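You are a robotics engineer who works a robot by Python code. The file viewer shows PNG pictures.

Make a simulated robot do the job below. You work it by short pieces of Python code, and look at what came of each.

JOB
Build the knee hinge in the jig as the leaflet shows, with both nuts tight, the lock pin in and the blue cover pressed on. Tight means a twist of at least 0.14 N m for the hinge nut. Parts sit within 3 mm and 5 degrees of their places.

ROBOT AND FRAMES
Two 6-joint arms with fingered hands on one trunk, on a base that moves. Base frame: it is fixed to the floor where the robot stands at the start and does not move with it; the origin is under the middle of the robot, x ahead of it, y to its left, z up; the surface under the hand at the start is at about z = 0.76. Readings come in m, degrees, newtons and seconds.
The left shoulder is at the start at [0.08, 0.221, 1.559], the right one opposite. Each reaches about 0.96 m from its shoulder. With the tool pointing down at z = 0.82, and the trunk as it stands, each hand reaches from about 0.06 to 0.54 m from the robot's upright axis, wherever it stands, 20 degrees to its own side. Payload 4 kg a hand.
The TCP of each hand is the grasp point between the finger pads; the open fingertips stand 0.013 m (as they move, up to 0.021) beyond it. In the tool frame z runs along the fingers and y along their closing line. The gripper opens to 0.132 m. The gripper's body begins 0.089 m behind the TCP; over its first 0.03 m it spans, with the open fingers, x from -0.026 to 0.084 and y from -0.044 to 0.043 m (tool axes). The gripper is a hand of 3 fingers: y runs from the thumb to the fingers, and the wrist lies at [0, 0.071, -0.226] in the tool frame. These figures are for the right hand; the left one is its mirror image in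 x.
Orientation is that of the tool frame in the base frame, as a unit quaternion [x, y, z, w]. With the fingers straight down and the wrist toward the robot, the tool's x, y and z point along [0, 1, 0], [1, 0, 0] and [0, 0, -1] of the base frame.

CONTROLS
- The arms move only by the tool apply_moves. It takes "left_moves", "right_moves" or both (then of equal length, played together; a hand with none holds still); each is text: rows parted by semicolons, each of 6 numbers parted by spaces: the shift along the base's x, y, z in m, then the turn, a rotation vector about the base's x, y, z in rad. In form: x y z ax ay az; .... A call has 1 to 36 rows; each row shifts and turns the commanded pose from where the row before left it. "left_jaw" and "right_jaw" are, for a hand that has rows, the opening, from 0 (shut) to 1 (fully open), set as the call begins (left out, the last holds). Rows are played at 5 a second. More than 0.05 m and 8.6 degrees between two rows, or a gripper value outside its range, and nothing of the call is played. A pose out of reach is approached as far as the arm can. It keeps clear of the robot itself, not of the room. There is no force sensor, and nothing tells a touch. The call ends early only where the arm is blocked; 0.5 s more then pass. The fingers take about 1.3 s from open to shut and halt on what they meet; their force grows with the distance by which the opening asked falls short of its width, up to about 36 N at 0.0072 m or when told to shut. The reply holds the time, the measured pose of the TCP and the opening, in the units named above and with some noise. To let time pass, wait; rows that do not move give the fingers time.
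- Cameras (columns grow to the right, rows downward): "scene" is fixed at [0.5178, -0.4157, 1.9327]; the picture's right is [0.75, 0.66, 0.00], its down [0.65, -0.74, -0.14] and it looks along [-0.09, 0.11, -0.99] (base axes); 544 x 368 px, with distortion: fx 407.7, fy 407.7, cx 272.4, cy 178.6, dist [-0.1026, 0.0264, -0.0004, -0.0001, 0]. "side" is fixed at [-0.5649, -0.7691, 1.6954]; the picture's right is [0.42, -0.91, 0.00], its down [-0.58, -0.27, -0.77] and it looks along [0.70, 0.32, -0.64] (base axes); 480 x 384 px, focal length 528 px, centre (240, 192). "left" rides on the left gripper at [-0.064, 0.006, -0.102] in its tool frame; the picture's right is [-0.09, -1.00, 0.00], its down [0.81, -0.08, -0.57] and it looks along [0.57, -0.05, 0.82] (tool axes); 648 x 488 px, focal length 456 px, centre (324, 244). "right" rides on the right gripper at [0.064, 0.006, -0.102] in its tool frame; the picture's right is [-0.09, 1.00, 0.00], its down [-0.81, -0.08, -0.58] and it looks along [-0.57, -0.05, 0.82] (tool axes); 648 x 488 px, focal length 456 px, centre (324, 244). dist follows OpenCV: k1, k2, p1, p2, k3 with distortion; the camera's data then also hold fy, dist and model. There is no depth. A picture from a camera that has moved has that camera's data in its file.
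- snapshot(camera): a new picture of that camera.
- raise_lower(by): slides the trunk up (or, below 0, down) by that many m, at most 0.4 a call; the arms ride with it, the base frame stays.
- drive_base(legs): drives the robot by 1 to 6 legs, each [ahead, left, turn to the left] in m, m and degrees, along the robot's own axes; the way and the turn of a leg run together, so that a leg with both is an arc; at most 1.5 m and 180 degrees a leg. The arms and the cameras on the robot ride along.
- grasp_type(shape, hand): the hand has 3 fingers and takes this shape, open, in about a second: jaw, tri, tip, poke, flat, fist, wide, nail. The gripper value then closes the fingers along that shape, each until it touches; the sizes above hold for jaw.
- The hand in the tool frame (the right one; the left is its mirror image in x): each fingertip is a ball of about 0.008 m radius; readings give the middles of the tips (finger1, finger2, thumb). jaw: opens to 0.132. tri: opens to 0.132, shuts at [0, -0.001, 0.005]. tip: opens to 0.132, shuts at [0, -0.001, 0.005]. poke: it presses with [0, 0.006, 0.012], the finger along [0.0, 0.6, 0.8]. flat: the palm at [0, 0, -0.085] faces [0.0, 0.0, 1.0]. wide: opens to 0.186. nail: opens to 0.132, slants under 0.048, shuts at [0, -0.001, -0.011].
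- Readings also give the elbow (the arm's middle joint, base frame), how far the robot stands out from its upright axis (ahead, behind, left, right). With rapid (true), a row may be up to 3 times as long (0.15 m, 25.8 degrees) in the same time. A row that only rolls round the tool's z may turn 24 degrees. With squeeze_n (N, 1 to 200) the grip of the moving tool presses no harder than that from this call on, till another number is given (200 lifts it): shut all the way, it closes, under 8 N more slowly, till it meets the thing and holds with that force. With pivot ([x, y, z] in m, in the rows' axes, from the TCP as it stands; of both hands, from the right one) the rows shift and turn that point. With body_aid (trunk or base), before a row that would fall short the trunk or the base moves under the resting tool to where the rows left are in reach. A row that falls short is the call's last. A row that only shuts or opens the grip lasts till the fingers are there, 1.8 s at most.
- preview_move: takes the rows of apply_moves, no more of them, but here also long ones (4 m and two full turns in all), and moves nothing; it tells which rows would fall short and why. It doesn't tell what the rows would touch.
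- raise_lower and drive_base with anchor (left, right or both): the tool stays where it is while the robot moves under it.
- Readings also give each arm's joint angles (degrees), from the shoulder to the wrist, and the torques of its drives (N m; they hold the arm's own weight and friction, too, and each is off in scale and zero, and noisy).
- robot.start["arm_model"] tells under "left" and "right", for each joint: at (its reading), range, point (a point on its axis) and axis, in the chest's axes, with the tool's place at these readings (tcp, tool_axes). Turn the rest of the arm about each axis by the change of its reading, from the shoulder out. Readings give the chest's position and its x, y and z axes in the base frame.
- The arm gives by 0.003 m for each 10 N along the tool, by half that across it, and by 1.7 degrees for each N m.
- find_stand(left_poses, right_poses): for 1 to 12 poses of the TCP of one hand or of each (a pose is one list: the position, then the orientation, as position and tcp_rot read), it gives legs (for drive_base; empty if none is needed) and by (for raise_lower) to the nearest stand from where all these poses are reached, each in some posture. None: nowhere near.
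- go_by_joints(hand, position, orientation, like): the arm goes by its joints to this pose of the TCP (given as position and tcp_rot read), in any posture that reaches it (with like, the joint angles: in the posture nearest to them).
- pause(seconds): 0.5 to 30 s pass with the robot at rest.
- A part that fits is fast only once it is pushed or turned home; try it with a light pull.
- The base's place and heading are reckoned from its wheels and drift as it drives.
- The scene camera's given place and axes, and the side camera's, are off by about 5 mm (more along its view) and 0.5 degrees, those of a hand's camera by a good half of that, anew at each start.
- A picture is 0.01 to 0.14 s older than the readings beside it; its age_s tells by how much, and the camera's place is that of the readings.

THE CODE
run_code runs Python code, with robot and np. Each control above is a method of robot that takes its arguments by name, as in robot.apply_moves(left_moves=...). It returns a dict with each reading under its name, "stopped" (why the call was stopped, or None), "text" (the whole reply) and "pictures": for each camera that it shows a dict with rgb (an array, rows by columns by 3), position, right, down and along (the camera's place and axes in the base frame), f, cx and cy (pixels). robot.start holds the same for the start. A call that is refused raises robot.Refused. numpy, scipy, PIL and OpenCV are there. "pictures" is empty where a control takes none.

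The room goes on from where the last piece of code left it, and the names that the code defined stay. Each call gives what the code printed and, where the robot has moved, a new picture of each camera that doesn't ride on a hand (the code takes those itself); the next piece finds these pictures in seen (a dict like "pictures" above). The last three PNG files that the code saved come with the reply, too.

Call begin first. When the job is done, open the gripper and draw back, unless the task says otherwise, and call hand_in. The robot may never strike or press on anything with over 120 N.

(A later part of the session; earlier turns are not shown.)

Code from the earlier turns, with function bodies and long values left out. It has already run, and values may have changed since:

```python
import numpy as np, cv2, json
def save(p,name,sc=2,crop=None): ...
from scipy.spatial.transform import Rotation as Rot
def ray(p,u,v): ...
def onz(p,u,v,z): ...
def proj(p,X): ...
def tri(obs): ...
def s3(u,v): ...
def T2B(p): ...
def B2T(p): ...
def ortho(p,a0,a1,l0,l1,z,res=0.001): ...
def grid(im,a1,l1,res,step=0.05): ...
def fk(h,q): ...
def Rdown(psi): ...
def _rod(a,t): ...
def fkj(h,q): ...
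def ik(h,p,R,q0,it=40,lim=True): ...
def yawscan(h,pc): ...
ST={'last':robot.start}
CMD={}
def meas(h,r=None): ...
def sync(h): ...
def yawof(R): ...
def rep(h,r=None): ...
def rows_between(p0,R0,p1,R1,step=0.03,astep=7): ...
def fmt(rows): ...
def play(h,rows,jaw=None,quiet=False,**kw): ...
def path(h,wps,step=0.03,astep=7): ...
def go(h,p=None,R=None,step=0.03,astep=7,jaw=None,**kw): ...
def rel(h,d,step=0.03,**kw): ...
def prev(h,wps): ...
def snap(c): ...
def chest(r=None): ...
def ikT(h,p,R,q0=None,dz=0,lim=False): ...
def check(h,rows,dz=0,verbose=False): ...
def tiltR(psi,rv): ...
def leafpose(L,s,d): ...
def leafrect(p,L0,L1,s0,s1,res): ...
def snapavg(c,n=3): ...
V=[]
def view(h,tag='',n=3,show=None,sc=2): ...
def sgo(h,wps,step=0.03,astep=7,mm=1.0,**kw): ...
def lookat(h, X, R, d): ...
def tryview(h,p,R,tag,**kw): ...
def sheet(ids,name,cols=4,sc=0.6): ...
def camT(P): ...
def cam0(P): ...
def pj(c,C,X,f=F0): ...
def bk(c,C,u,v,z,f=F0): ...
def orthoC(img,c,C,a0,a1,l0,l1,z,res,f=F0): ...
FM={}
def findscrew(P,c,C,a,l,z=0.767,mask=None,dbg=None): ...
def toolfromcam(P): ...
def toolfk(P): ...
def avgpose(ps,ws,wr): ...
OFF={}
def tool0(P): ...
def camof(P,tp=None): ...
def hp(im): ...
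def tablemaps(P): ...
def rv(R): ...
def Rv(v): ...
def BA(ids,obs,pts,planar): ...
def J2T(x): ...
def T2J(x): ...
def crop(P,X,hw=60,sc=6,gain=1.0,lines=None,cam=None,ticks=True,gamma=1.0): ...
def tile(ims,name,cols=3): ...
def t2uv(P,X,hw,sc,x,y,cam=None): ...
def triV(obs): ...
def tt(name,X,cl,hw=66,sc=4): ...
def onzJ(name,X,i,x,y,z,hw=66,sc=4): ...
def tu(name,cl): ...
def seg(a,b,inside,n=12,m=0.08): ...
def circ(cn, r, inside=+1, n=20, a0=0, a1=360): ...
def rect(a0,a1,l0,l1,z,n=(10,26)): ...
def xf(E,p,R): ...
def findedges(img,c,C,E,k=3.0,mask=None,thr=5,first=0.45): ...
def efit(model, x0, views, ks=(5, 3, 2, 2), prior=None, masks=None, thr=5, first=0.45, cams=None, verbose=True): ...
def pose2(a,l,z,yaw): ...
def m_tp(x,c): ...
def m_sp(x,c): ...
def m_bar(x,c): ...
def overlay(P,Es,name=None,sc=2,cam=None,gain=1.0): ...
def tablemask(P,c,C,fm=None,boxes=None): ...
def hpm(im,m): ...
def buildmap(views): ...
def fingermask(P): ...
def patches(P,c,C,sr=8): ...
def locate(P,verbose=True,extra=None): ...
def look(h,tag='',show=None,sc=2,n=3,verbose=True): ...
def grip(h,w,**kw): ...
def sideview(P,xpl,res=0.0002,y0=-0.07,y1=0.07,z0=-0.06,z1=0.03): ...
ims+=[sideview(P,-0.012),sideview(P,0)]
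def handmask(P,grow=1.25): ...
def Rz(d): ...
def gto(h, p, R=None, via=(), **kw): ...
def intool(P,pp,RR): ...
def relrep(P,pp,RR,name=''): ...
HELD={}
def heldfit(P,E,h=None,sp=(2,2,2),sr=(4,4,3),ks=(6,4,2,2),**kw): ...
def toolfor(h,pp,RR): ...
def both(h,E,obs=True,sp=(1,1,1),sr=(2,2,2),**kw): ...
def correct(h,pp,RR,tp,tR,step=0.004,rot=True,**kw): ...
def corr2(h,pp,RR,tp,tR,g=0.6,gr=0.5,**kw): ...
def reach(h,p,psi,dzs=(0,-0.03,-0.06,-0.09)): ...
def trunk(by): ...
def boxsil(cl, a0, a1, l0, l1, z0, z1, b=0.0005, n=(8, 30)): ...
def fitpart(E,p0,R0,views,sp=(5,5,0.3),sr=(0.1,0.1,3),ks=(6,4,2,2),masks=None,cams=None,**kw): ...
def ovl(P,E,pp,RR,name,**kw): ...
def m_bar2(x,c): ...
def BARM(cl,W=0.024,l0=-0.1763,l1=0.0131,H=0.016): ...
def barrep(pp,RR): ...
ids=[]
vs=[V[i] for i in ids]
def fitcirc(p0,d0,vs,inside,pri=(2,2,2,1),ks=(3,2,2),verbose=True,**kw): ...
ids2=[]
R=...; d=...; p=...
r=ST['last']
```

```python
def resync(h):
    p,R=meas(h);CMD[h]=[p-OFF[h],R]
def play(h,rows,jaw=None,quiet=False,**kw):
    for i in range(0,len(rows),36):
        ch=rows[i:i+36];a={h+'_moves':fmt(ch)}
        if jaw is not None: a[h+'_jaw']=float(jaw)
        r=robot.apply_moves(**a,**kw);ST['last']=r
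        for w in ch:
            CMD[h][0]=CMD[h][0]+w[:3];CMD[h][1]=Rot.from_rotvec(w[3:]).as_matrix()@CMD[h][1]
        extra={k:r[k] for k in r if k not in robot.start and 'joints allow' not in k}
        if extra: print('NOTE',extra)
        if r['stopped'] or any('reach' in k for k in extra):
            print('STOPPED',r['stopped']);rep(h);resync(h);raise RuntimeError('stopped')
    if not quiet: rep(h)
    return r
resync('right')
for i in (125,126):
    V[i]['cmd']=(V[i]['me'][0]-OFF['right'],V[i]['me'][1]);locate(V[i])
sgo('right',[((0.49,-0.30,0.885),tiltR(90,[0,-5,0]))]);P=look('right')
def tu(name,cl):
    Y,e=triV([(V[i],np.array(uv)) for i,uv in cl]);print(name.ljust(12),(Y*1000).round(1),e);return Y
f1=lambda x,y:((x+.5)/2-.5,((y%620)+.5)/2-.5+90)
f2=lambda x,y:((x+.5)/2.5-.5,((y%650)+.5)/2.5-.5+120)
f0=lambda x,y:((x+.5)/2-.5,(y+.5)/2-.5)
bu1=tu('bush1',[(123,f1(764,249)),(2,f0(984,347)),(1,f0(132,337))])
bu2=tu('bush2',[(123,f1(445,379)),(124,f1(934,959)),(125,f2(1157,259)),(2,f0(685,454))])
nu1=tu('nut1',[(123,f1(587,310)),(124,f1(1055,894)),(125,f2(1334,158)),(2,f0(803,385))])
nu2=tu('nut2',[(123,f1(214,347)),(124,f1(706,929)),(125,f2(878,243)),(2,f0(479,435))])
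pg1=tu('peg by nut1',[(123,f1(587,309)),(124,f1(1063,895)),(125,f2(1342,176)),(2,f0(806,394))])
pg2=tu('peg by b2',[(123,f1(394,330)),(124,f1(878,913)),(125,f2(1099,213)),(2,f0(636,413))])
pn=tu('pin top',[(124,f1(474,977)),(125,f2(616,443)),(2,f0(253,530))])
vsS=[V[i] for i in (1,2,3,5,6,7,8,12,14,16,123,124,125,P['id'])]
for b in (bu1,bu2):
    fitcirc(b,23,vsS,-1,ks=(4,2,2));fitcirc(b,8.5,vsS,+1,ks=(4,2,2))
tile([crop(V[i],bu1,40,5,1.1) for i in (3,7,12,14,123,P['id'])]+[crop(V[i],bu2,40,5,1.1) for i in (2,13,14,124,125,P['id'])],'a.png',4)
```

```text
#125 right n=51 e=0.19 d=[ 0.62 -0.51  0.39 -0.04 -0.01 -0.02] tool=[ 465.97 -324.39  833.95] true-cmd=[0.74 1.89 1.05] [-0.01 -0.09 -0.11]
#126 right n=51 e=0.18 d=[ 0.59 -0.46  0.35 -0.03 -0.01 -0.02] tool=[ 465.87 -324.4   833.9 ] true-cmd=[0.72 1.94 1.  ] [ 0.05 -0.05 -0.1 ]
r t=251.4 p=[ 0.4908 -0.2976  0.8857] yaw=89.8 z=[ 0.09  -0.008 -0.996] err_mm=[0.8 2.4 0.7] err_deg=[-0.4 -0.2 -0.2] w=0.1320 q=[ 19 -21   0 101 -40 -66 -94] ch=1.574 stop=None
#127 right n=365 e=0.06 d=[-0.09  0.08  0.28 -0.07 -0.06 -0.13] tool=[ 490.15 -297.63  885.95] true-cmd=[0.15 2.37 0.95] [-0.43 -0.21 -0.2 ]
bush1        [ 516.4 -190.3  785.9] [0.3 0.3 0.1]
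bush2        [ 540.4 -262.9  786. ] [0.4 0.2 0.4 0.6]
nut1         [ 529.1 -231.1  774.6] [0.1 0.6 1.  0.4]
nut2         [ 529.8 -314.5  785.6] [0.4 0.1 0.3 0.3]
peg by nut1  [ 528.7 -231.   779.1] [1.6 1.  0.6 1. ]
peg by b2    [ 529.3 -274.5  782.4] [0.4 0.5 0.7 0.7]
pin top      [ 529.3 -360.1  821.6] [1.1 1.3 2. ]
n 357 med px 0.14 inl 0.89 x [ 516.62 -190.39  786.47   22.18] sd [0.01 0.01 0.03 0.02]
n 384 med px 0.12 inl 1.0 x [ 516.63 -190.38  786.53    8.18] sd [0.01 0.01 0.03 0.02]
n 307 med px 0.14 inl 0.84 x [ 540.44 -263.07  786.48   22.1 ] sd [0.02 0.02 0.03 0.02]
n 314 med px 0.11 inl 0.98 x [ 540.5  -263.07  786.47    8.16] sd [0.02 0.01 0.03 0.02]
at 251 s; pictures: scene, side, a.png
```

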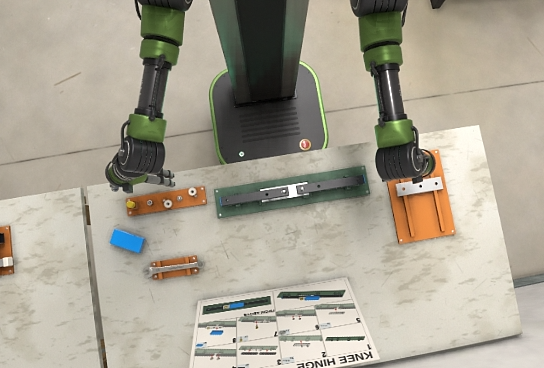

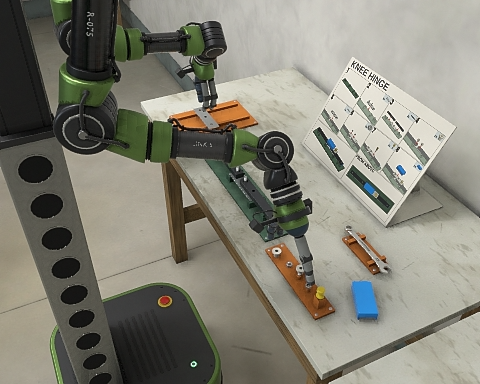

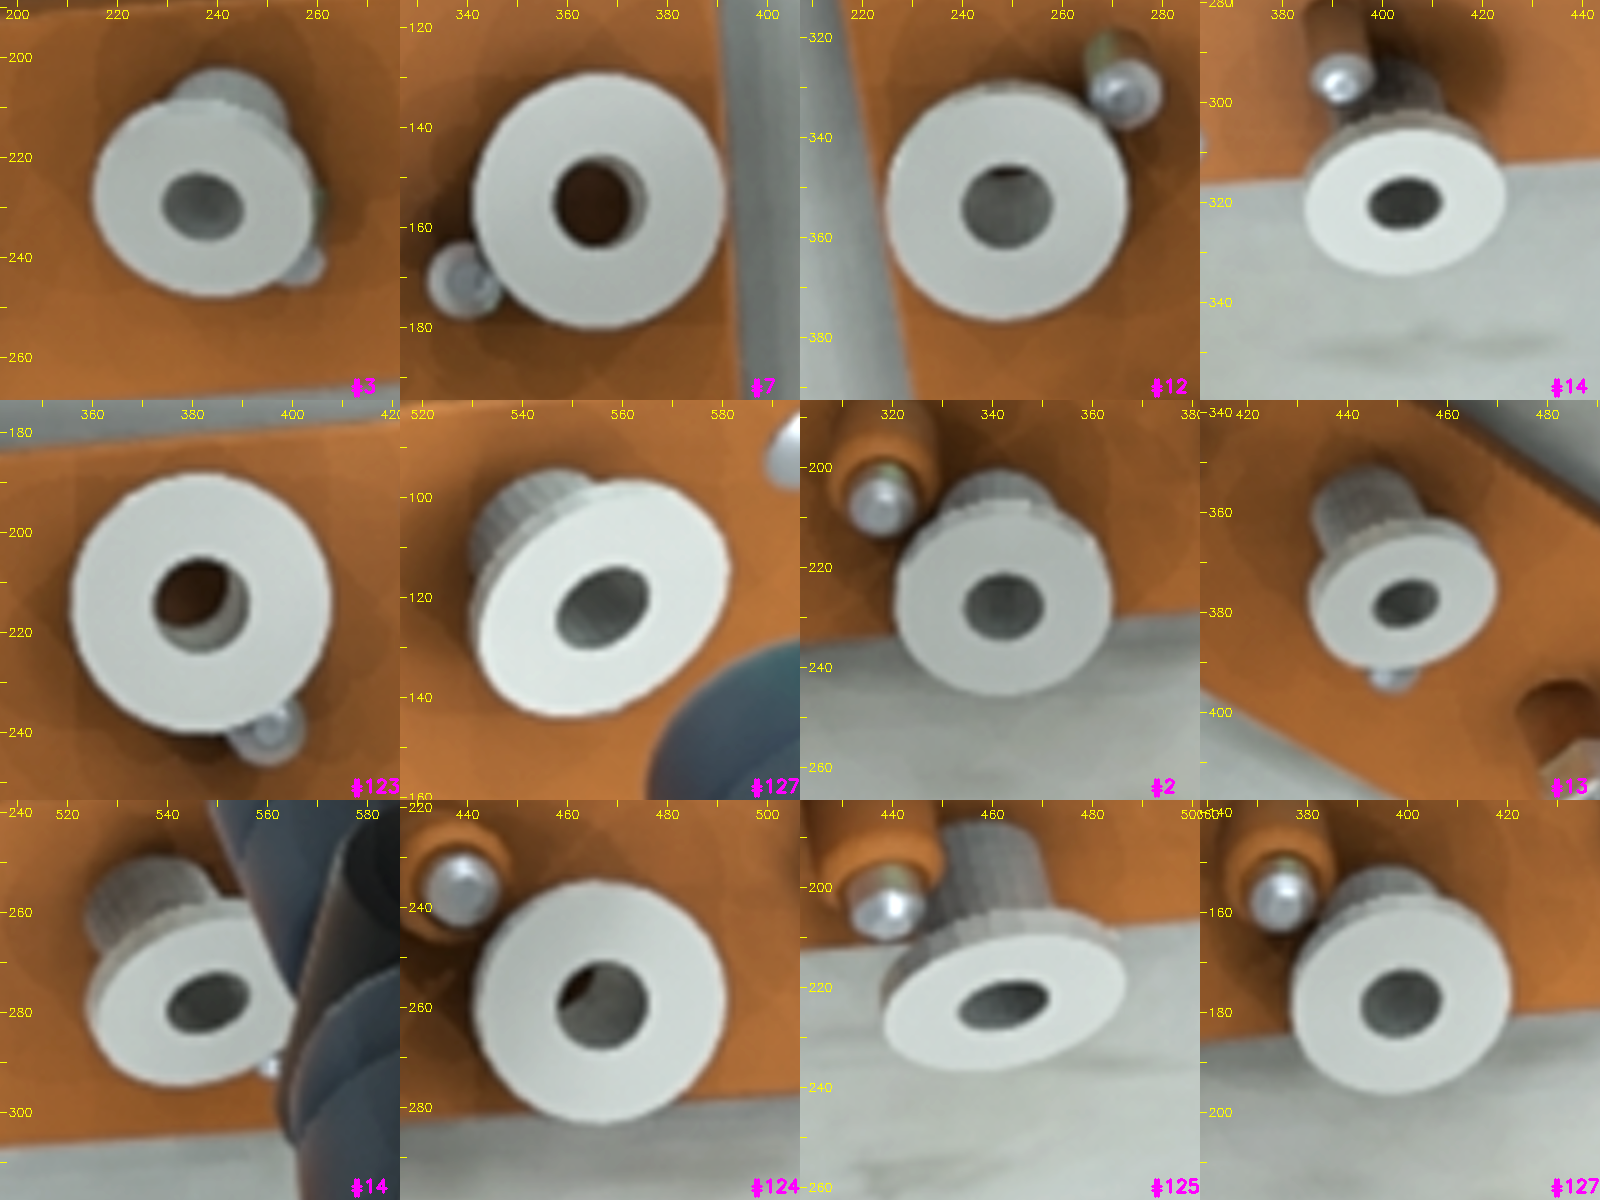

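```python
BU=[np.array([0.51662,-0.19039,0.7865]),np.array([0.54047,-0.26307,0.7865])]
def shape(h,s):
    r=robot.grasp_type(shape=s,hand=h);ST['last']=r;print(s,r[h+'_width'],r[h+'_fingertips'],r['stopped']);return r
sgo('right',[((0.58,-0.2,0.875),50),((0.63,-0.08,0.86),0)])
grip('left',0.132,n=3,quiet=True)
p,R=lookat('left',(0.63,-0.08,0.865),tiltR(-175,[-42,0,0]),0.22);print(p)
sgo('left',[((0.58,0.25,0.90),-140),(p+[0,0.04,0.02],R),(p,R)])
ims=[]
for s in ('tri','tip','nail'):
    shape('right',s)
    for w in (0.034,0.022,0.012):
        grip('right',w,n=8,quiet=True);print('   w',ST['last']['right_width'])
        PL=view('left',n=2);PR=view('right',n=2)
        ims.append(crop(PL,PR['me'][0]+[0,0,0.012],100,2,1.5,gamma=0.7));ims.append(crop(PR,PR['me'][0],140,1,1.5,gamma=0.7,ticks=False))
        ims[-1]=cv2.resize(ims[-1],(400,400),interpolation=cv2.INTER_CUBIC)
tile(ims[0::2],'a.png',3);tile(ims[1::2],'b.png',3)
```

```text
NOT PLAYED right worst margin (np.float64(0.6), 'row', 10, 'of', 14, 'j', 5, array([  -6.,   12.,    0.,   64.,   -9., -114.,  -13.])) end [  -9.   17.    0.   55.    6. -112.    9.]

Traceback (most recent call last):
  File "code57", line 5, in <module>
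    sgo('right',[((0.58,-0.2,0.875),50),((0.63,-0.08,0.86),0)])
    ~~~^^^^^^^^^^^^^^^^^^^^^^^^^^^^^^^^^^^^^^^^^^^^^^^^^^^^^^^^
  File "code12", line 16, in sgo
    print('NOT PLAYED',f.getvalue());raise RuntimeError('limit')
                                     ^^^^^^^^^^^^^^^^^^^^^^^^^^^
RuntimeError: limit
at 251 s; pictures: none, as the robot has not moved
```

```python
sgo('right',[((0.60,-0.2,0.86),55),((0.645,-0.08,0.85),0)])
grip('left',0.132,n=3,quiet=True)
p,R=lookat('left',(0.645,-0.08,0.855),tiltR(-175,[-42,0,0]),0.22);print(p)
sgo('left',[((0.58,0.25,0.90),-140),(p+[0,0.04,0.02],R),(p,R)])
ims=[]
for s in ('tri','tip','nail'):
    shape('right',s)
    for w in (0.034,0.022,0.012):
        grip('right',w,n=8,quiet=True);print('   w',ST['last']['right_width'])
        PL=view('left',n=2);PR=view('right',n=2)
        ims.append(crop(PL,PR['me'][0]+[0,0,0.012],110,2,1.5,gamma=0.7));ims.append(crop(PR,PR['me'][0],140,1,1.5,gamma=0.7,ticks=False))
        ims[-1]=cv2.resize(ims[-1],(440,440),interpolation=cv2.INTER_CUBIC)
tile(ims[0::2],'a.png',3);tile(ims[1::2],'b.png',3)
```

```text
r t=255.0 p=[ 0.6459 -0.0759  0.8519] yaw=-0.1 z=[-0.002 -0.008 -1.   ] err_mm=[0.9 4.1 1.9] err_deg=[-0.5  0.1 -0.1] w=0.1320 q=[  -9   20    0   50    6 -109    9] ch=1.574 stop=None
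  tips [[-0.0123, 0.0745, 0.0044], [0.0115, 0.0739, 0.005], [0.0001, -0.0753, 0.0034]]
[0.6347 0.0176 0.8726]
l t=260.7 p=[0.6362 0.0181 0.8754] yaw=-176.1 z=[ 0.002 -0.667 -0.745] err_mm=[1.6 0.5 2.8] err_deg=[0.1 0.  0.2] w=0.1317 q=[ -22   -2    0   72   31  -22 -160] ch=1.573 stop=None
tri 0.132 [[0.0123, 0.0735, 0.0049], [-0.0116, 0.0747, 0.0052], [-0.0004, -0.075, 0.0033]] None
  tips [[0.012, 0.0249, 0.0051], [-0.0119, 0.0248, 0.0046], [-0.0001, -0.0259, 0.0041]]
   w 0.0336
  tips [[0.0112, 0.0189, 0.0046], [-0.0114, 0.0194, 0.0041], [0.0001, -0.0198, 0.0048]]
   w 0.0206
  tips [[0.0123, 0.0142, 0.0049], [-0.0121, 0.0138, 0.0052], [-0.0002, -0.0152, 0.0047]]
   w 0.0117
tip 0.1319 [[0.0126, 0.0738, 0.006], [-0.0125, 0.0725, 0.0063], [-0.0001, -0.0744, 0.005]] None
  tips [[0.0119, 0.0251, 0.005], [-0.0119, 0.0244, 0.0053], [0.001, -0.0264, 0.004]]
   w 0.0339
  tips [[0.0117, 0.0194, 0.0051], [-0.0122, 0.0192, 0.0052], [-0.0003, -0.0212, 0.0044]]
   w 0.0218
  tips [[0.0119, 0.0142, 0.0044], [-0.0122, 0.0141, 0.0049], [0.0005, -0.0145, 0.0037]]
   w 0.0126
nail 0.1315 [[0.0123, 0.0721, 0.0059], [-0.0114, 0.0717, 0.0062], [-0.0006, -0.0739, 0.0047]] None
  tips [[0.0118, 0.0255, -0.0112], [-0.0118, 0.0254, -0.0112], [-0.0004, -0.0259, -0.0111]]
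   w 0.0338
  tips [[0.0118, 0.0177, -0.0105], [-0.0117, 0.0176, -0.0105], [0.0, -0.0196, -0.012]]
   w 0.0218
  tips [[0.0119, 0.0143, -0.0115], [-0.0126, 0.0136, -0.0113], [0.0003, -0.0152, -0.0117]]
   w 0.0127
at 287 s; pictures: scene, side, a.png, b.png
```

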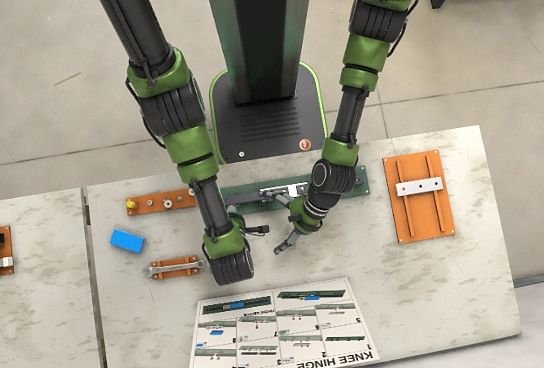

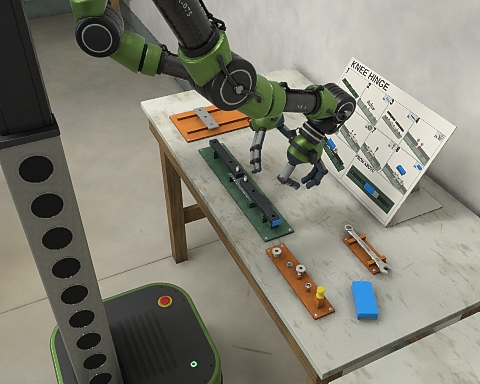

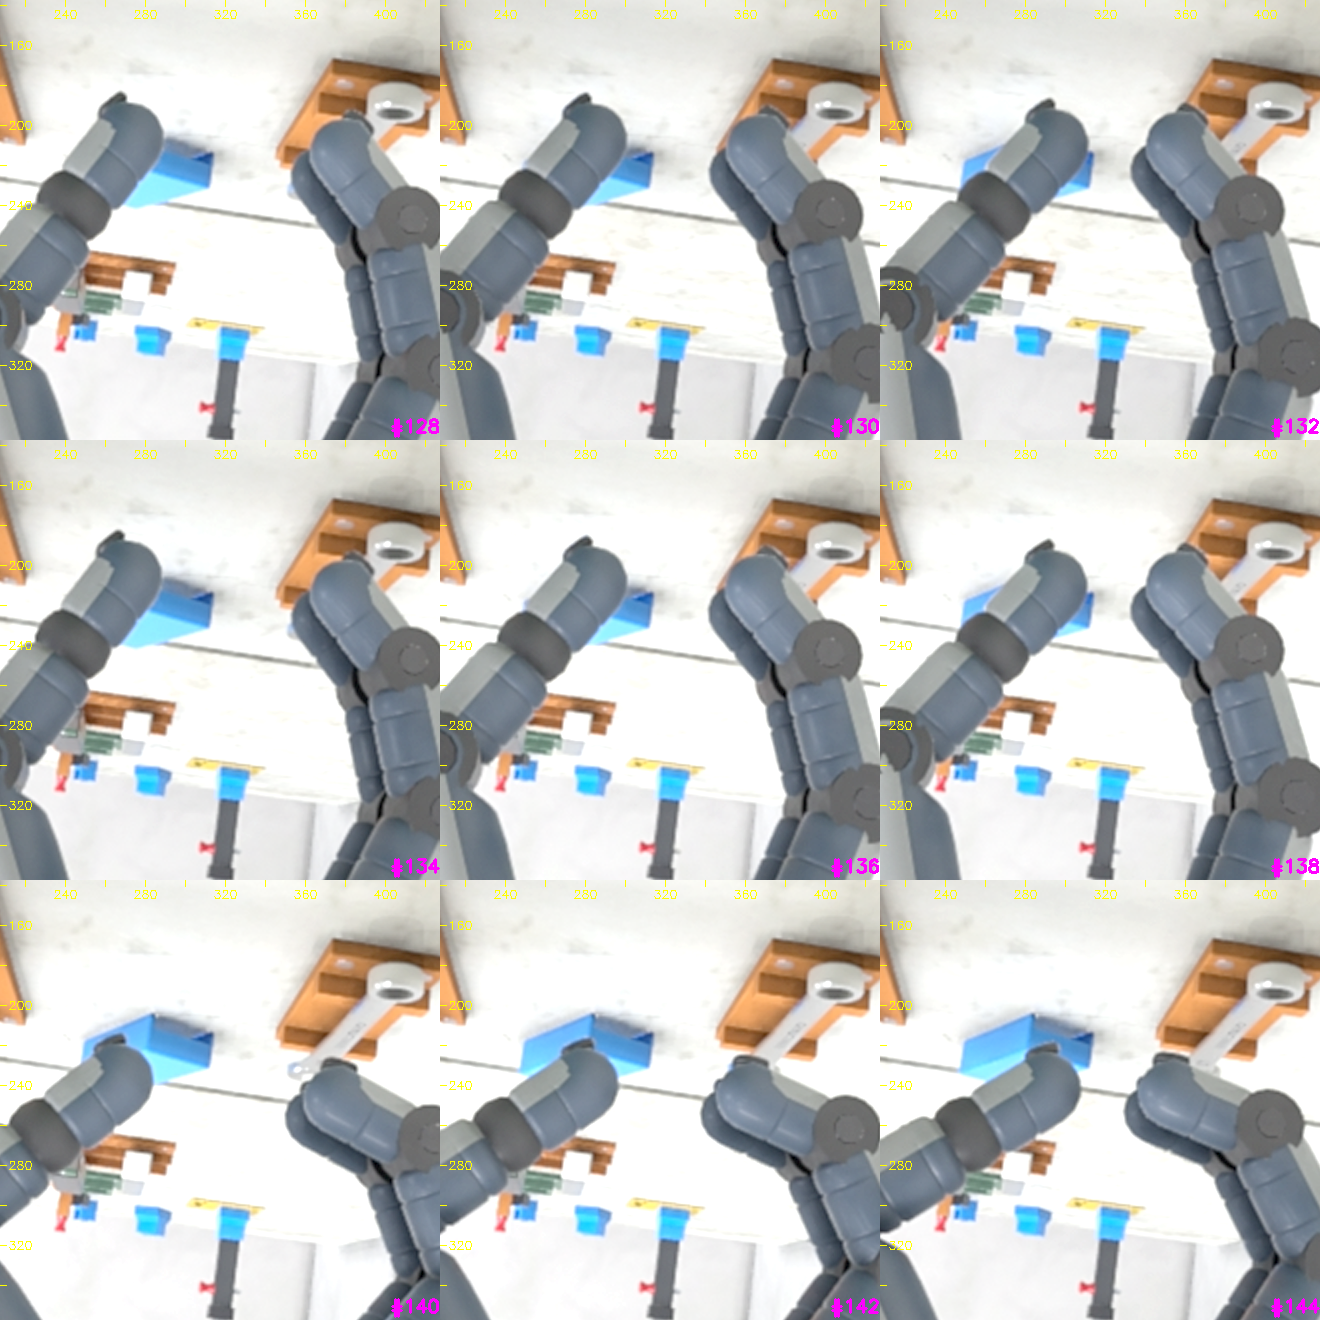

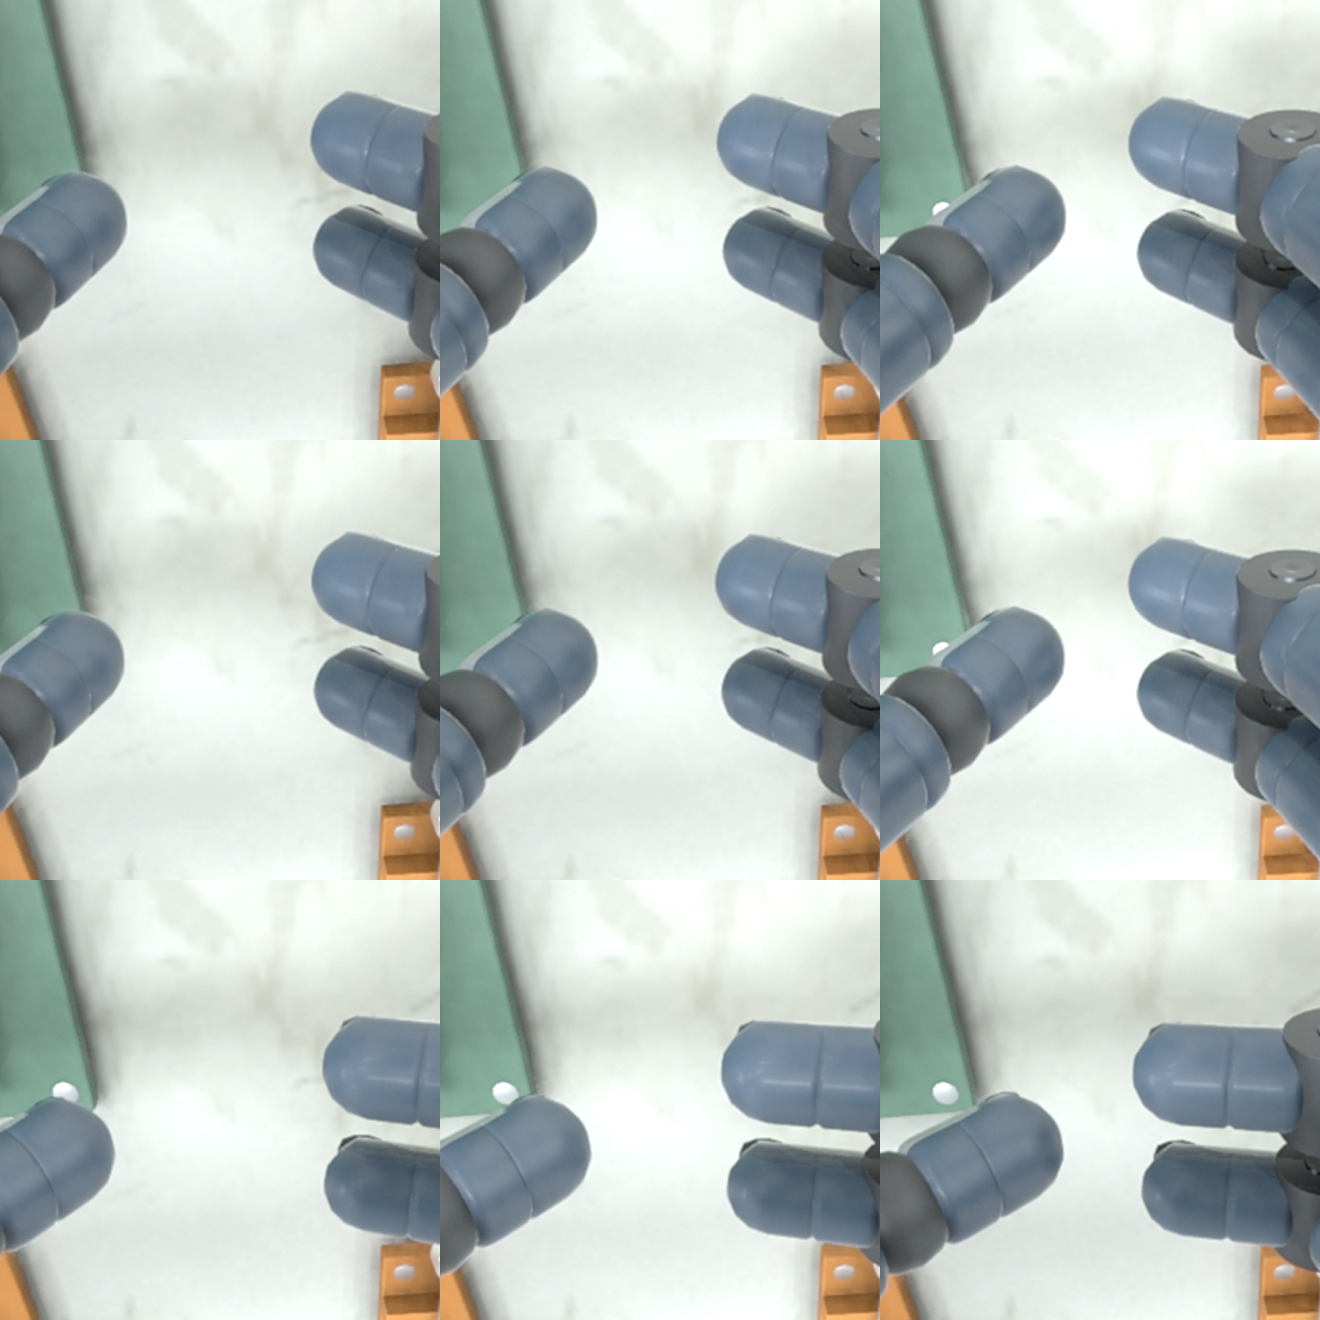

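```python
sgo('left',[((0.60,0.12,0.90),tiltR(-160,[-20,0,0])),((0.56,0.30,0.90),-110)])
shape('right','jaw');grip('right',0.026,n=8)
def BUSHM(cl):
    # origin: centre of the flange's top
    return np.vstack([circ((0,0,0),0.01108,-1,40),circ((0,0,0),0.00409,+1,24)])
psi=120;Rg=Rdown(psi);pg=BU[0]-Rg@np.array([0,0.0025,0.0033])
gto('right',pg+[0,0,0.03],Rg,via=[((0.58,-0.14,0.86),60),(pg+[0,0,0.06],psi)])
P=look('right');pp,RR=fitpart(BUSHM,BU[0],np.eye(3),[P],sp=(2,2,0.3),sr=(.1,.1,.01));relrep(P,pp,RR)
ovl(P,BUSHM,pp,RR,'a.png')
```

```text
l t=289.8 p=[0.561  0.2995 0.9035] yaw=-110.3 z=[-0.001 -0.004 -1.   ] err_mm=[ 1.  -0.5  3.5] err_deg=[-0.2  0.1 -0.3] w=0.1317 q=[-12 -13   0  98 -40 -80 -93] ch=1.574 stop=None
jaw 0.1314 [[0.0111, 0.0722, 0.0067], [-0.0118, 0.0729, 0.0062], [-0.0003, -0.0742, 0.0047]] None
r t=294.3 p=[ 0.6461 -0.0761  0.8521] yaw=-0.1 z=[-0.004 -0.009 -1.   ] err_mm=[1.1 3.9 2.1] err_deg=[-0.5  0.2 -0.1] w=0.0253 q=[  -9   20    0   50    6 -109    9] ch=1.574 stop=None
  tips [[0.0117, 0.0213, 0.0046], [-0.0127, 0.02, 0.005], [-0.0006, -0.0217, 0.0041]]
r t=298.7 p=[ 0.5195 -0.1913  0.8227] yaw=120.1 z=[ 0.004  0.001 -1.   ] err_mm=[1.4 3.8 3.4] err_deg=[ 0.  -0.3  0.1] w=0.0253 q=[ -5 -17   0  87 -43 -58 -95] ch=1.573 stop=None
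#146 right n=307 e=0.06 d=[ 0.05 -0.58  1.21 -0.07  0.   -0.05] tool=[ 518.67 -192.93  821.91] true-cmd=[0.5  2.23 2.61] [-0.04 -0.25  0.06]
n 50 med px 0.23 inl 0.88 x [-0.18 -0.09  0.26  0.   -0.01 -0.  ] sd [0.12 0.06 0.24 0.1  0.1  0.01]
 part-tool(T) mm [ -2.23   2.45 -35.15] in tool [ 0.83  3.33 35.14] part rot [ 0.   -0.01 -0.  ] tool yaw 120.06
at 299 s; pictures: scene, side, a.png
```

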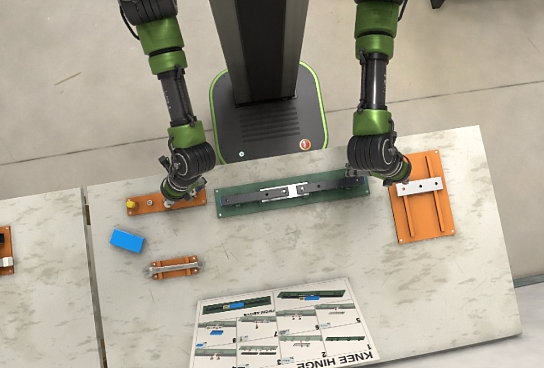

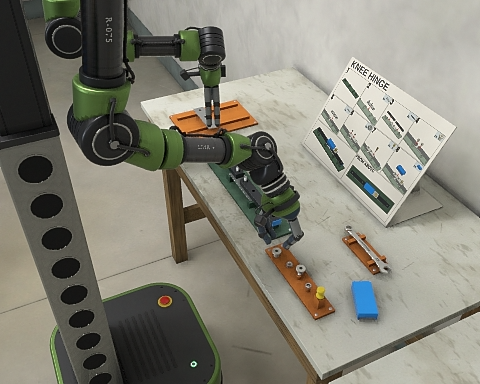

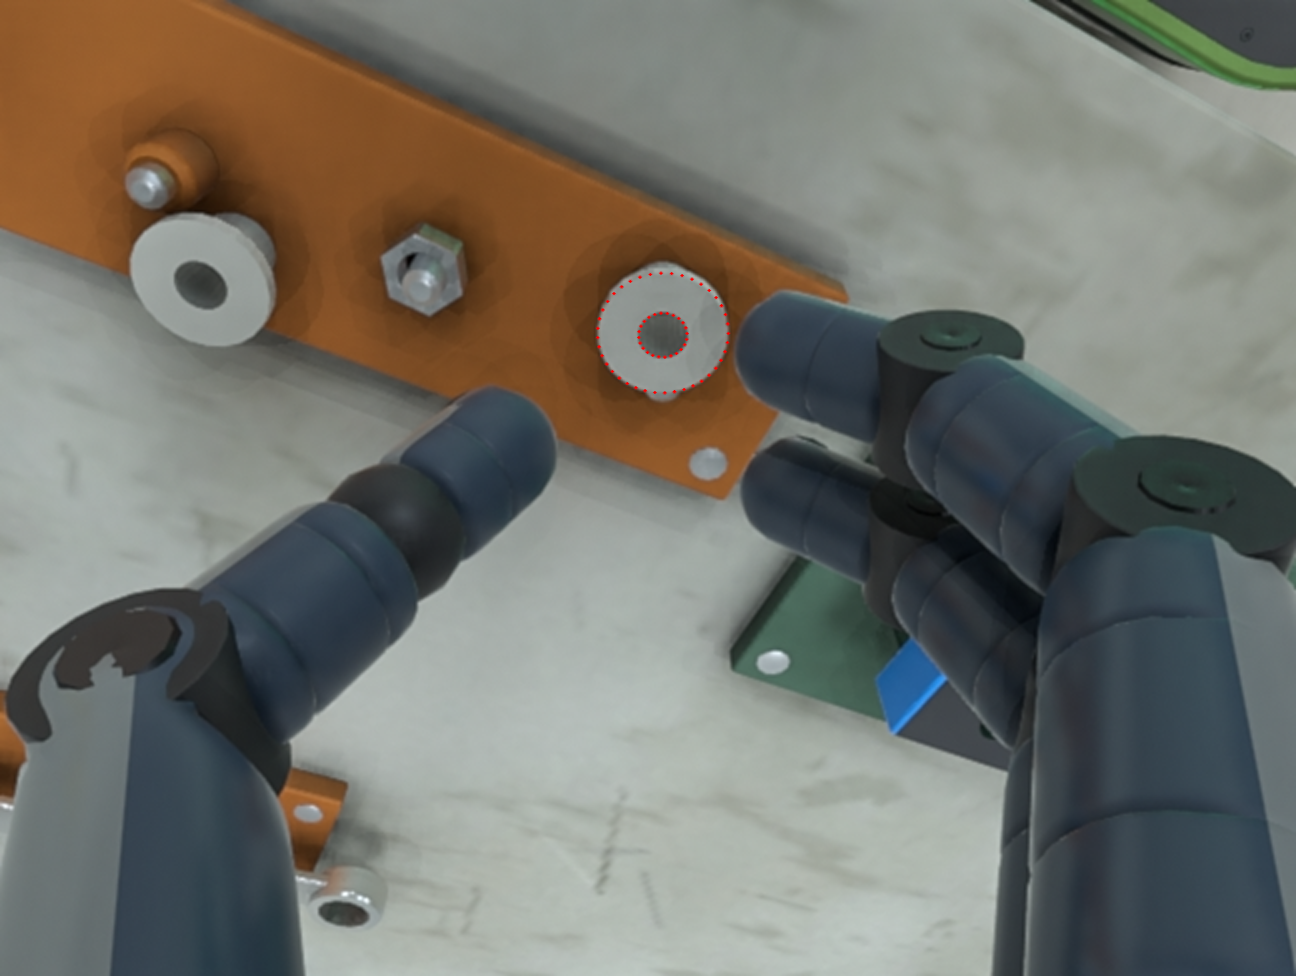

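```python
def servo(h,p,R=None,P=None,g=0.8,step=0.006,gr=0.0,verbose=True):
    P=P or look(h,verbose=False);tp,tR=P['tool'];d=np.array(p)-tp
    d=d*[g,g,1] if np.hypot(d[0],d[1])<0.002 else d
    Rn=CMD[h][1] if R is None or gr==0 else Rv(gr*rv(R@tR.T))@CMD[h][1]
    sgo(h,[(CMD[h][0]+d,Rn)],step=step,quiet=True);P=look(h,verbose=False)
    if verbose: print('  servo err',((P['tool'][0]-p)*1e3).round(2),(np.degrees(rv(P['tool'][1]@R.T)).round(2) if R is not None else ''),'n',P['nloc'],'true-cmd',((P['tool'][0]-P['cmd'][0])*1e3).round(2))
    return P
P=servo('right',pg+[0,0,0.012],Rg,P);P=servo('right',pg,Rg,P,step=0.004)
pp,RR=fitpart(BUSHM,BU[0],np.eye(3),[P],sp=(2,2,0.3),sr=(.1,.1,.01));relrep(P,pp,RR)
ovl(P,BUSHM,pp,RR,'a.png')
```

```text
servo err [ 0.53  0.4  -0.02] [-0.05 -0.37  0.03] n 176 true-cmd [0.87 2.7  2.59]
  servo err [ 0.   -0.04  0.03] [-0.04 -0.42  0.01] n 118 true-cmd [0.77 2.58 2.62]
n 55 med px 0.28 inl 0.91 x [-0.03  0.11 -0.14 -0.02  0.03 -0.  ] sd [0.11 0.05 0.18 0.1  0.1  0.01]
 part-tool(T) mm [-1.28  2.31 -3.47] in tool [-0.03  2.65  3.46] part rot [-0.02  0.03 -0.  ] tool yaw 120.01
at 301 s; pictures: scene, side, a.png
```

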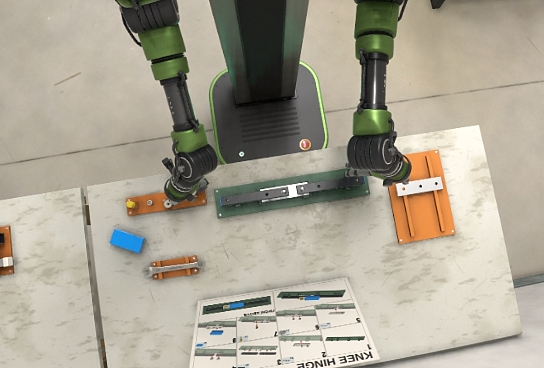

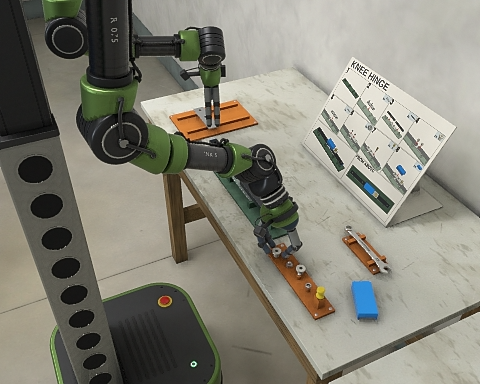

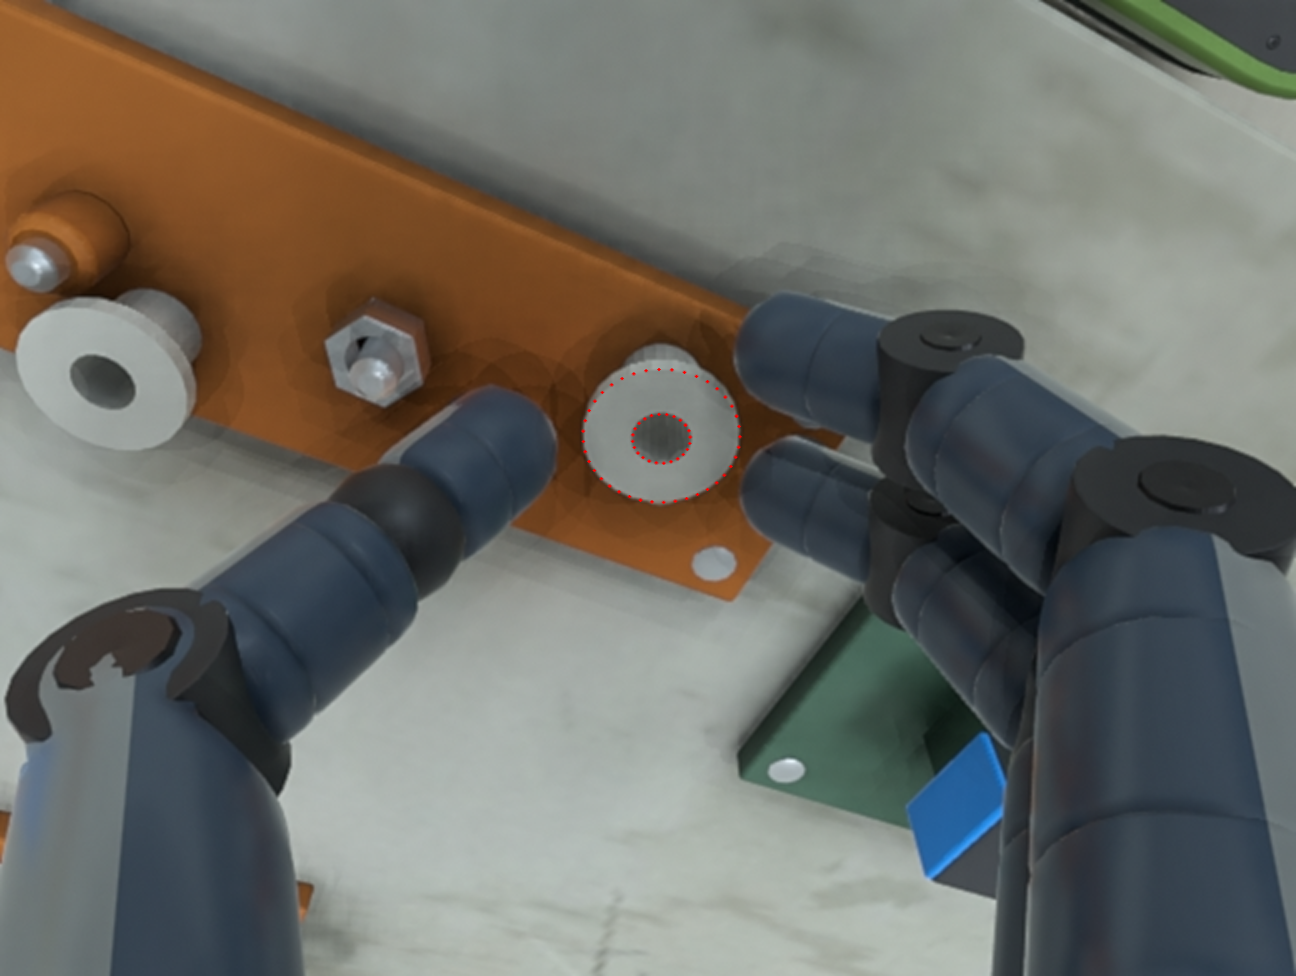

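```python
grip('right',0,n=6,squeeze_n=5)
P=look('right');pp,RR=fitpart(BUSHM,BU[0],np.eye(3),[P],sp=(2,2,0.5),sr=(5,5,.01),masks=[handmask(P,0.9)]);relrep(P,pp,RR);HELD['right']=intool(P,pp,RR)
i1=crop(P,pp,80,4,lines=[xf(circ((0,0,0),0.01108,-1,40),pp,RR)[:,:3]])
rel('right',(0,0,0.03),step=0.006);P=look('right');pp,RR=heldfit(P,BUSHM,sp=(1,1,.5),sr=(5,5,.01),masks=[handmask(P,0.9)])
tile([i1,crop(P,pp,80,4)],'a.png',2)
```

```text
r t=302.8 p=[ 0.5171 -0.1926  0.7896] yaw=120.0 z=[ 0.006 -0.001 -1.   ] err_mm=[-0.   2.6  2.4] err_deg=[-0.1 -0.3  0. ] w=0.0123 q=[ -5 -15   0  79 -46 -54 -90] ch=1.573 stop=None
  tips [[0.0107, 0.0153, 0.004], [-0.0114, 0.0142, 0.0047], [0.0002, -0.0144, 0.0037]]
#149 right n=114 e=0.06 d=[ 0.77 -0.12  0.24 -0.   -0.01 -0.01] tool=[ 517.69 -192.68  789.54] true-cmd=[0.58 2.49 2.33] [-0.03 -0.41  0.01]
n 42 med px 0.25 inl 0.81 x [-0.39  0.87 -0.13 -0.54 -0.4  -0.  ] sd [0.22 0.11 0.39 0.73 0.53 0.01]
 part-tool(T) mm [-1.46  3.16 -3.17] in tool [-0.3   3.48  3.16] part rot [-0.54 -0.4  -0.  ] tool yaw 120.01
r t=304.3 p=[ 0.5166 -0.192   0.8196] yaw=120.0 z=[ 0.006 -0.001 -1.   ] err_mm=[-0.6  3.2  2.4] err_deg=[-0.1 -0.3  0. ] w=0.0123 q=[ -5 -17   0  86 -44 -58 -95] ch=1.573 stop=None
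#150 right n=277 e=0.05 d=[ 0.69  0.07  1.02  0.04 -0.01  0.01] tool=[ 517.56 -192.55  819.79] true-cmd=[0.45 2.63 2.58] [-0.05 -0.36  0.03]
n 43 med px 0.25 inl 0.91 x [-0.21  0.03  0.21 -0.94  0.38  0.  ] sd [0.21 0.11 0.38 0.58 0.48 0.01]
 part-tool(T) mm [-1.68  3.19 -2.96] in tool [-0.13  3.61  2.95] part rot [-1.5   0.03  0.03] tool yaw 120.03
at 304 s; pictures: scene, side, a.png
```

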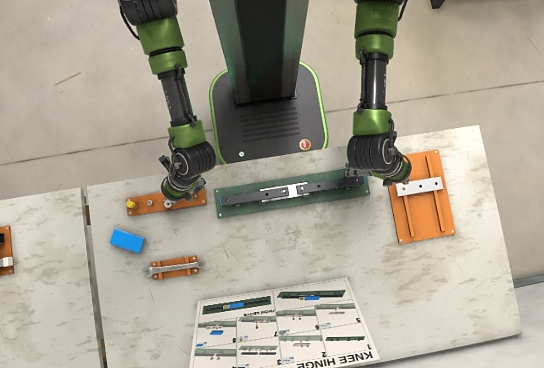

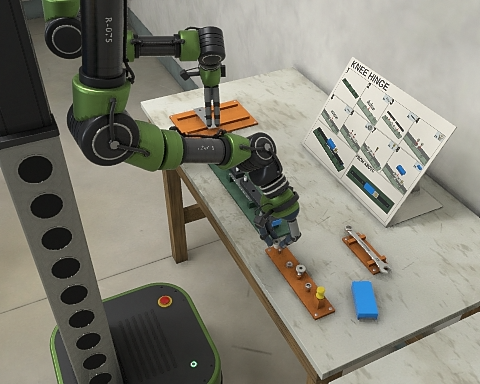

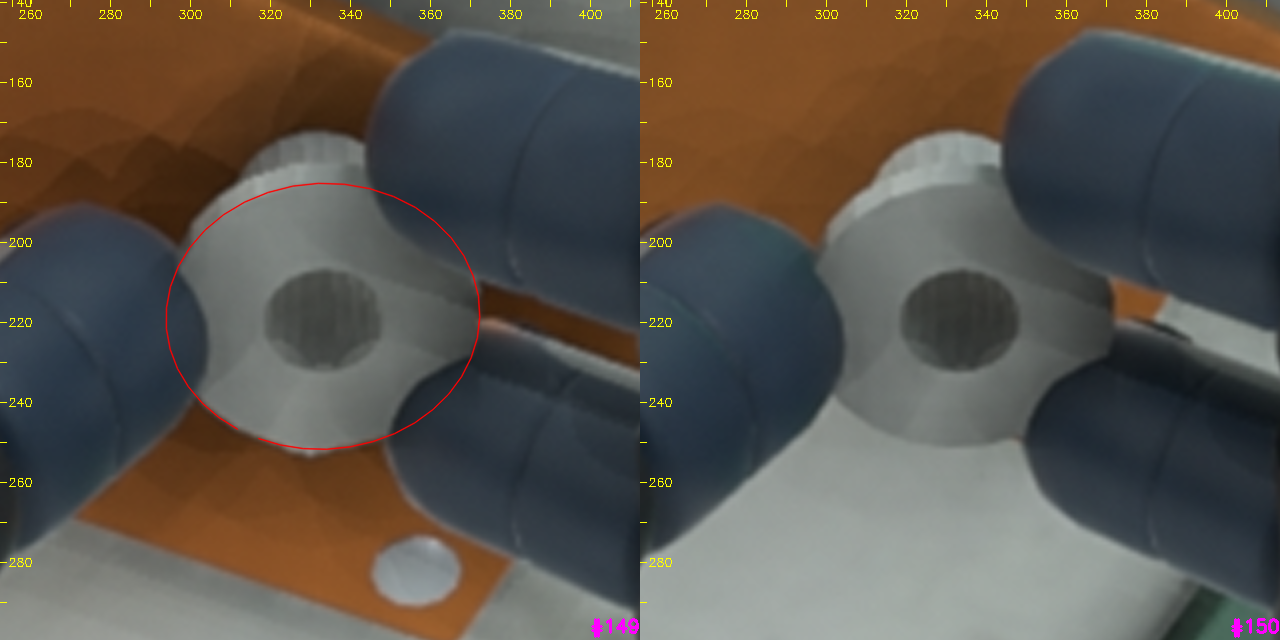

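```python
def cylsil(cl,r,z0,z1,n=6):
    d=np.hypot(cl[0],cl[1]);a=np.arctan2(cl[1],cl[0]);b=np.arccos(min(1,r/d));E=[]
    for s in (1,-1):
        e=np.array([np.cos(a+s*b),np.sin(a+s*b),0]);E.append(seg(r*e+[0,0,z0],r*e+[0,0,z1],-e,n,0.0))
    return np.vstack(E)
def frontarc(cl,r,z,half=75,n=14):
    a=np.degrees(np.arctan2(cl[1],cl[0]));return circ((0,0,z),r,-1,n,a-half,a+half+2*half/(n-1))
def m_sl(x,c):
    p=BU[1];cl=c-p;r,H,tf=x/1e3
    return xf(np.vstack([cylsil(cl,r,-H+0.001,-H+0.005),frontarc(cl,r,-H)]),p,np.eye(3))
efit(m_sl,[6.3,18.3,2.5],[V[i] for i in (125,14,13,127)],(3,2,2),np.array([1,1,1]),[FM['right']*0]*4,thr=3,first=0.7)
ST_L=J2T([0.00003,0.0256,0.819]);ST_R=J2T([0,-0.0245,0.819])
HELD['right']=(np.array([-0.0002,0.00355,0.0031]),Rdown(120).T@Rv(np.radians([-0.8,0,0])))
p,R=toolfor('right',ST_L+[0,0,0.0183+0.012],np.eye(3));print(p)
gto('right',p,R,via=[((0.53,-0.15,0.86),None),((0.55,0.08,0.865),None)],step=0.025)
p,R=lookat('left',ST_L+[0,0,0.005],tiltR(-170,[-33,0,0]),0.215);print(p)
sgo('left',[(p+[0,0.04,0.03],R),(p,R)])
PL=look('left');P=look('right');pp,RR=heldfit(P,BUSHM,sp=(1,1,.3),sr=(2,2,.01),masks=[handmask(P,0.9)])
save(PL['rgb'],'a.png',2)
```

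```text
n 95 med px 0.18 inl 0.86 x [ 6.6  16.61  2.5 ] sd [0.03 0.07 1.  ]
[0.5588 0.1106 0.8524]
NOTE {'right hand out of reach, approached as far as the arm can': 'row 15 (row 15: the arm would meet the other arm; short by 0.005 m and 0.0 degrees)'}
STOPPED None
r t=308.6 p=[0.557  0.1053 0.8553] yaw=119.9 z=[ 0.003  0.01  -1.   ] err_mm=[-2.  -2.7  3.4] err_deg=[-0.3 -0.2 -0.1] w=0.0124 q=[-49   9   0  66 -37 -90 -65] ch=1.574 stop=None
Traceback (most recent call last):
  File "code62", line 16, in <module>
    gto('right',p,R,via=[((0.53,-0.15,0.86),None),((0.55,0.08,0.865),None)],step=0.025)
    ~~~^^^^^^^^^^^^^^^^^^^^^^^^^^^^^^^^^^^^^^^^^^^^^^^^^^^^^^^^^^^^^^^^^^^^^^^^^^^^^^^^
  File "code30", line 24, in gto
    return sgo(h,[(np.array(a)-OFF[h],b) for a,b in via]+[(np.array(p)-OFF[h],R)],**kw)
  File "code12", line 17, in sgo
    return play(h,rows,**kw)
  File "code56", line 14, in play
    print('STOPPED',r['stopped']);rep(h);resync(h);raise RuntimeError('stopped')
                                                   ^^^^^^^^^^^^^^^^^^^^^^^^^^^^^
RuntimeError: stopped
at 309 s; pictures: scene, side
```

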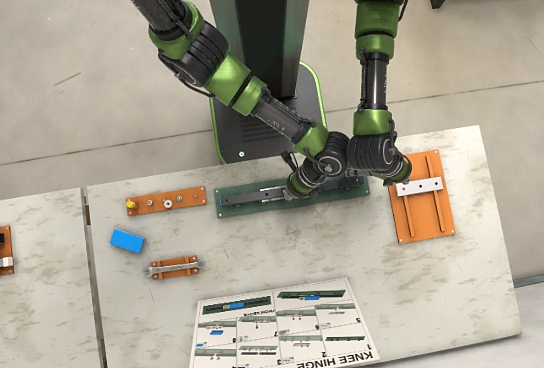

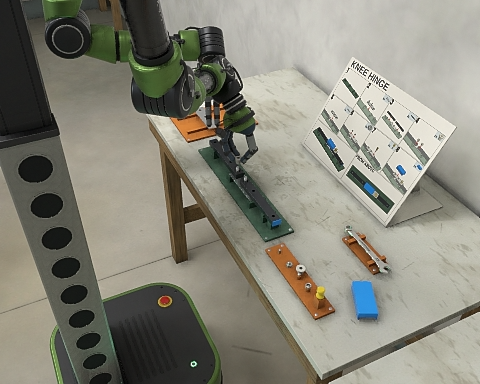

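```python
OFF['right']=np.array([-0.0005,0.0028,0.0015])
p,R=lookat('left',ST_L+[0,0,0.005],tiltR(-165,[-35,0,0]),0.215);print(p)
sgo('left',[((0.56,0.34,0.90),tiltR(-125,[-10,0,0])),(p+[0,0.06,0.03],R),(p,R)])
p,R=toolfor('right',ST_L+[0,0,0.0183+0.012],np.eye(3))
P=look('right');P=servo('right',p,R,P,gr=1)
PL=look('left');pp,RR=heldfit(P,BUSHM,sp=(1,1,.3),sr=(2,2,.01),masks=[handmask(P,0.9)])
save(PL['rgb'],'a.png',2)
```

```text
[0.5374 0.2018 0.8531]
NOT PLAYED left worst margin (np.float64(-22.0), 'row', 9, 'of', 13, 'j', 6, array([  21.,  -19.,    0.,   93.,   41.,  -49., -194.])) end [   6.  -19.    0.   87.   38.  -36. -183.]

Traceback (most recent call last):
  File "code63", line 4, in <module>
    sgo('left',[((0.56,0.34,0.90),tiltR(-125,[-10,0,0])),(p+[0,0.06,0.03],R),(p,R)])
    ~~~^^^^^^^^^^^^^^^^^^^^^^^^^^^^^^^^^^^^^^^^^^^^^^^^^^^^^^^^^^^^^^^^^^^^^^^^^^^^^
  File "code12", line 16, in sgo
    print('NOT PLAYED',f.getvalue());raise RuntimeError('limit')
                                     ^^^^^^^^^^^^^^^^^^^^^^^^^^^
RuntimeError: limit
at 309 s; pictures: none, as the robot has not moved
```

```python
def chain(h,q):
    p,R,J,Pj=fkj(h,q);c,C=chest();pts=[Pj[1],Pj[2],Pj[3],Pj[4],Pj[5],p+R@[0,0.01,-0.11]]
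    out=[a+(b-a)*s for a,b in zip(pts[:-1],pts[1:]) for s in np.linspace(0,1,8)]
    return np.array(out)@C.T+c
def armdist(ql,qr):
    a=chain('left',ql);b=chain('right',qr);return np.linalg.norm(a[:,None]-b[None],axis=2).min()
print('at the stop',armdist(ST['last']['left_joint angles'],ST['last']['right_joint angles']))
def obsR(h,psi,t): return Rdown(psi)@Rv([0,np.radians(t if h=='left' else -t),0])
for psi in (-100,-120,-135,-145,-155):
    for t in (25,35):
        p,R=lookat('left',ST_L+[0,0,0.005],obsR('left',psi,t),0.215);q,e=ikT('left',p,R)
        print(psi,t,p,q.round(0),round(e,4),round(armdist(q,ST['last']['right_joint angles']),3))
```

```text
at the stop 0.08451414370525637
-100 25 [0.4732 0.1238 0.8666] [-62. -16.   0.  89. -41. -96. -25.] 0.0 0.078
-100 35 [0.4671 0.1249 0.8513] [-70. -17.   0.  84. -45. -94.  -9.] 0.0 0.13
-120 25 [0.4816 0.152  0.8666] [-53. -24.   0.  95. -48. -75. -43.] 0.0 0.109
-120 35 [0.4764 0.155  0.8513] [-59. -26.   0.  90. -55. -70. -24.] 0.0 0.15
-135 25 [0.4941 0.1702 0.8666] [-39. -28.   0.  97. -49. -53. -61.] 0.0 0.118
-135 35 [0.4898 0.1745 0.8513] [-38. -30.   0.  92. -62. -41. -43.] 0.0 0.151
-145 25 [0.5048 0.1803 0.8666] [-28. -28.   0.  98. -43. -38. -81.] 0.0 0.115
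-145 35 [0.5013 0.1853 0.8513] [-19. -30.   0.  92. -52. -20. -70.] 0.0 0.152
-155 25 [0.5172 0.1884 0.8666] [ -16.  -27.    0.   97.  -24.  -27. -113.] 0.0 0.114
-155 35 [0.5146 0.1939 0.8513] [  -5.  -28.    0.   91.   17.  -13. -152.] 0.0 0.153
at 309 s; pictures: none, as the robot has not moved
```

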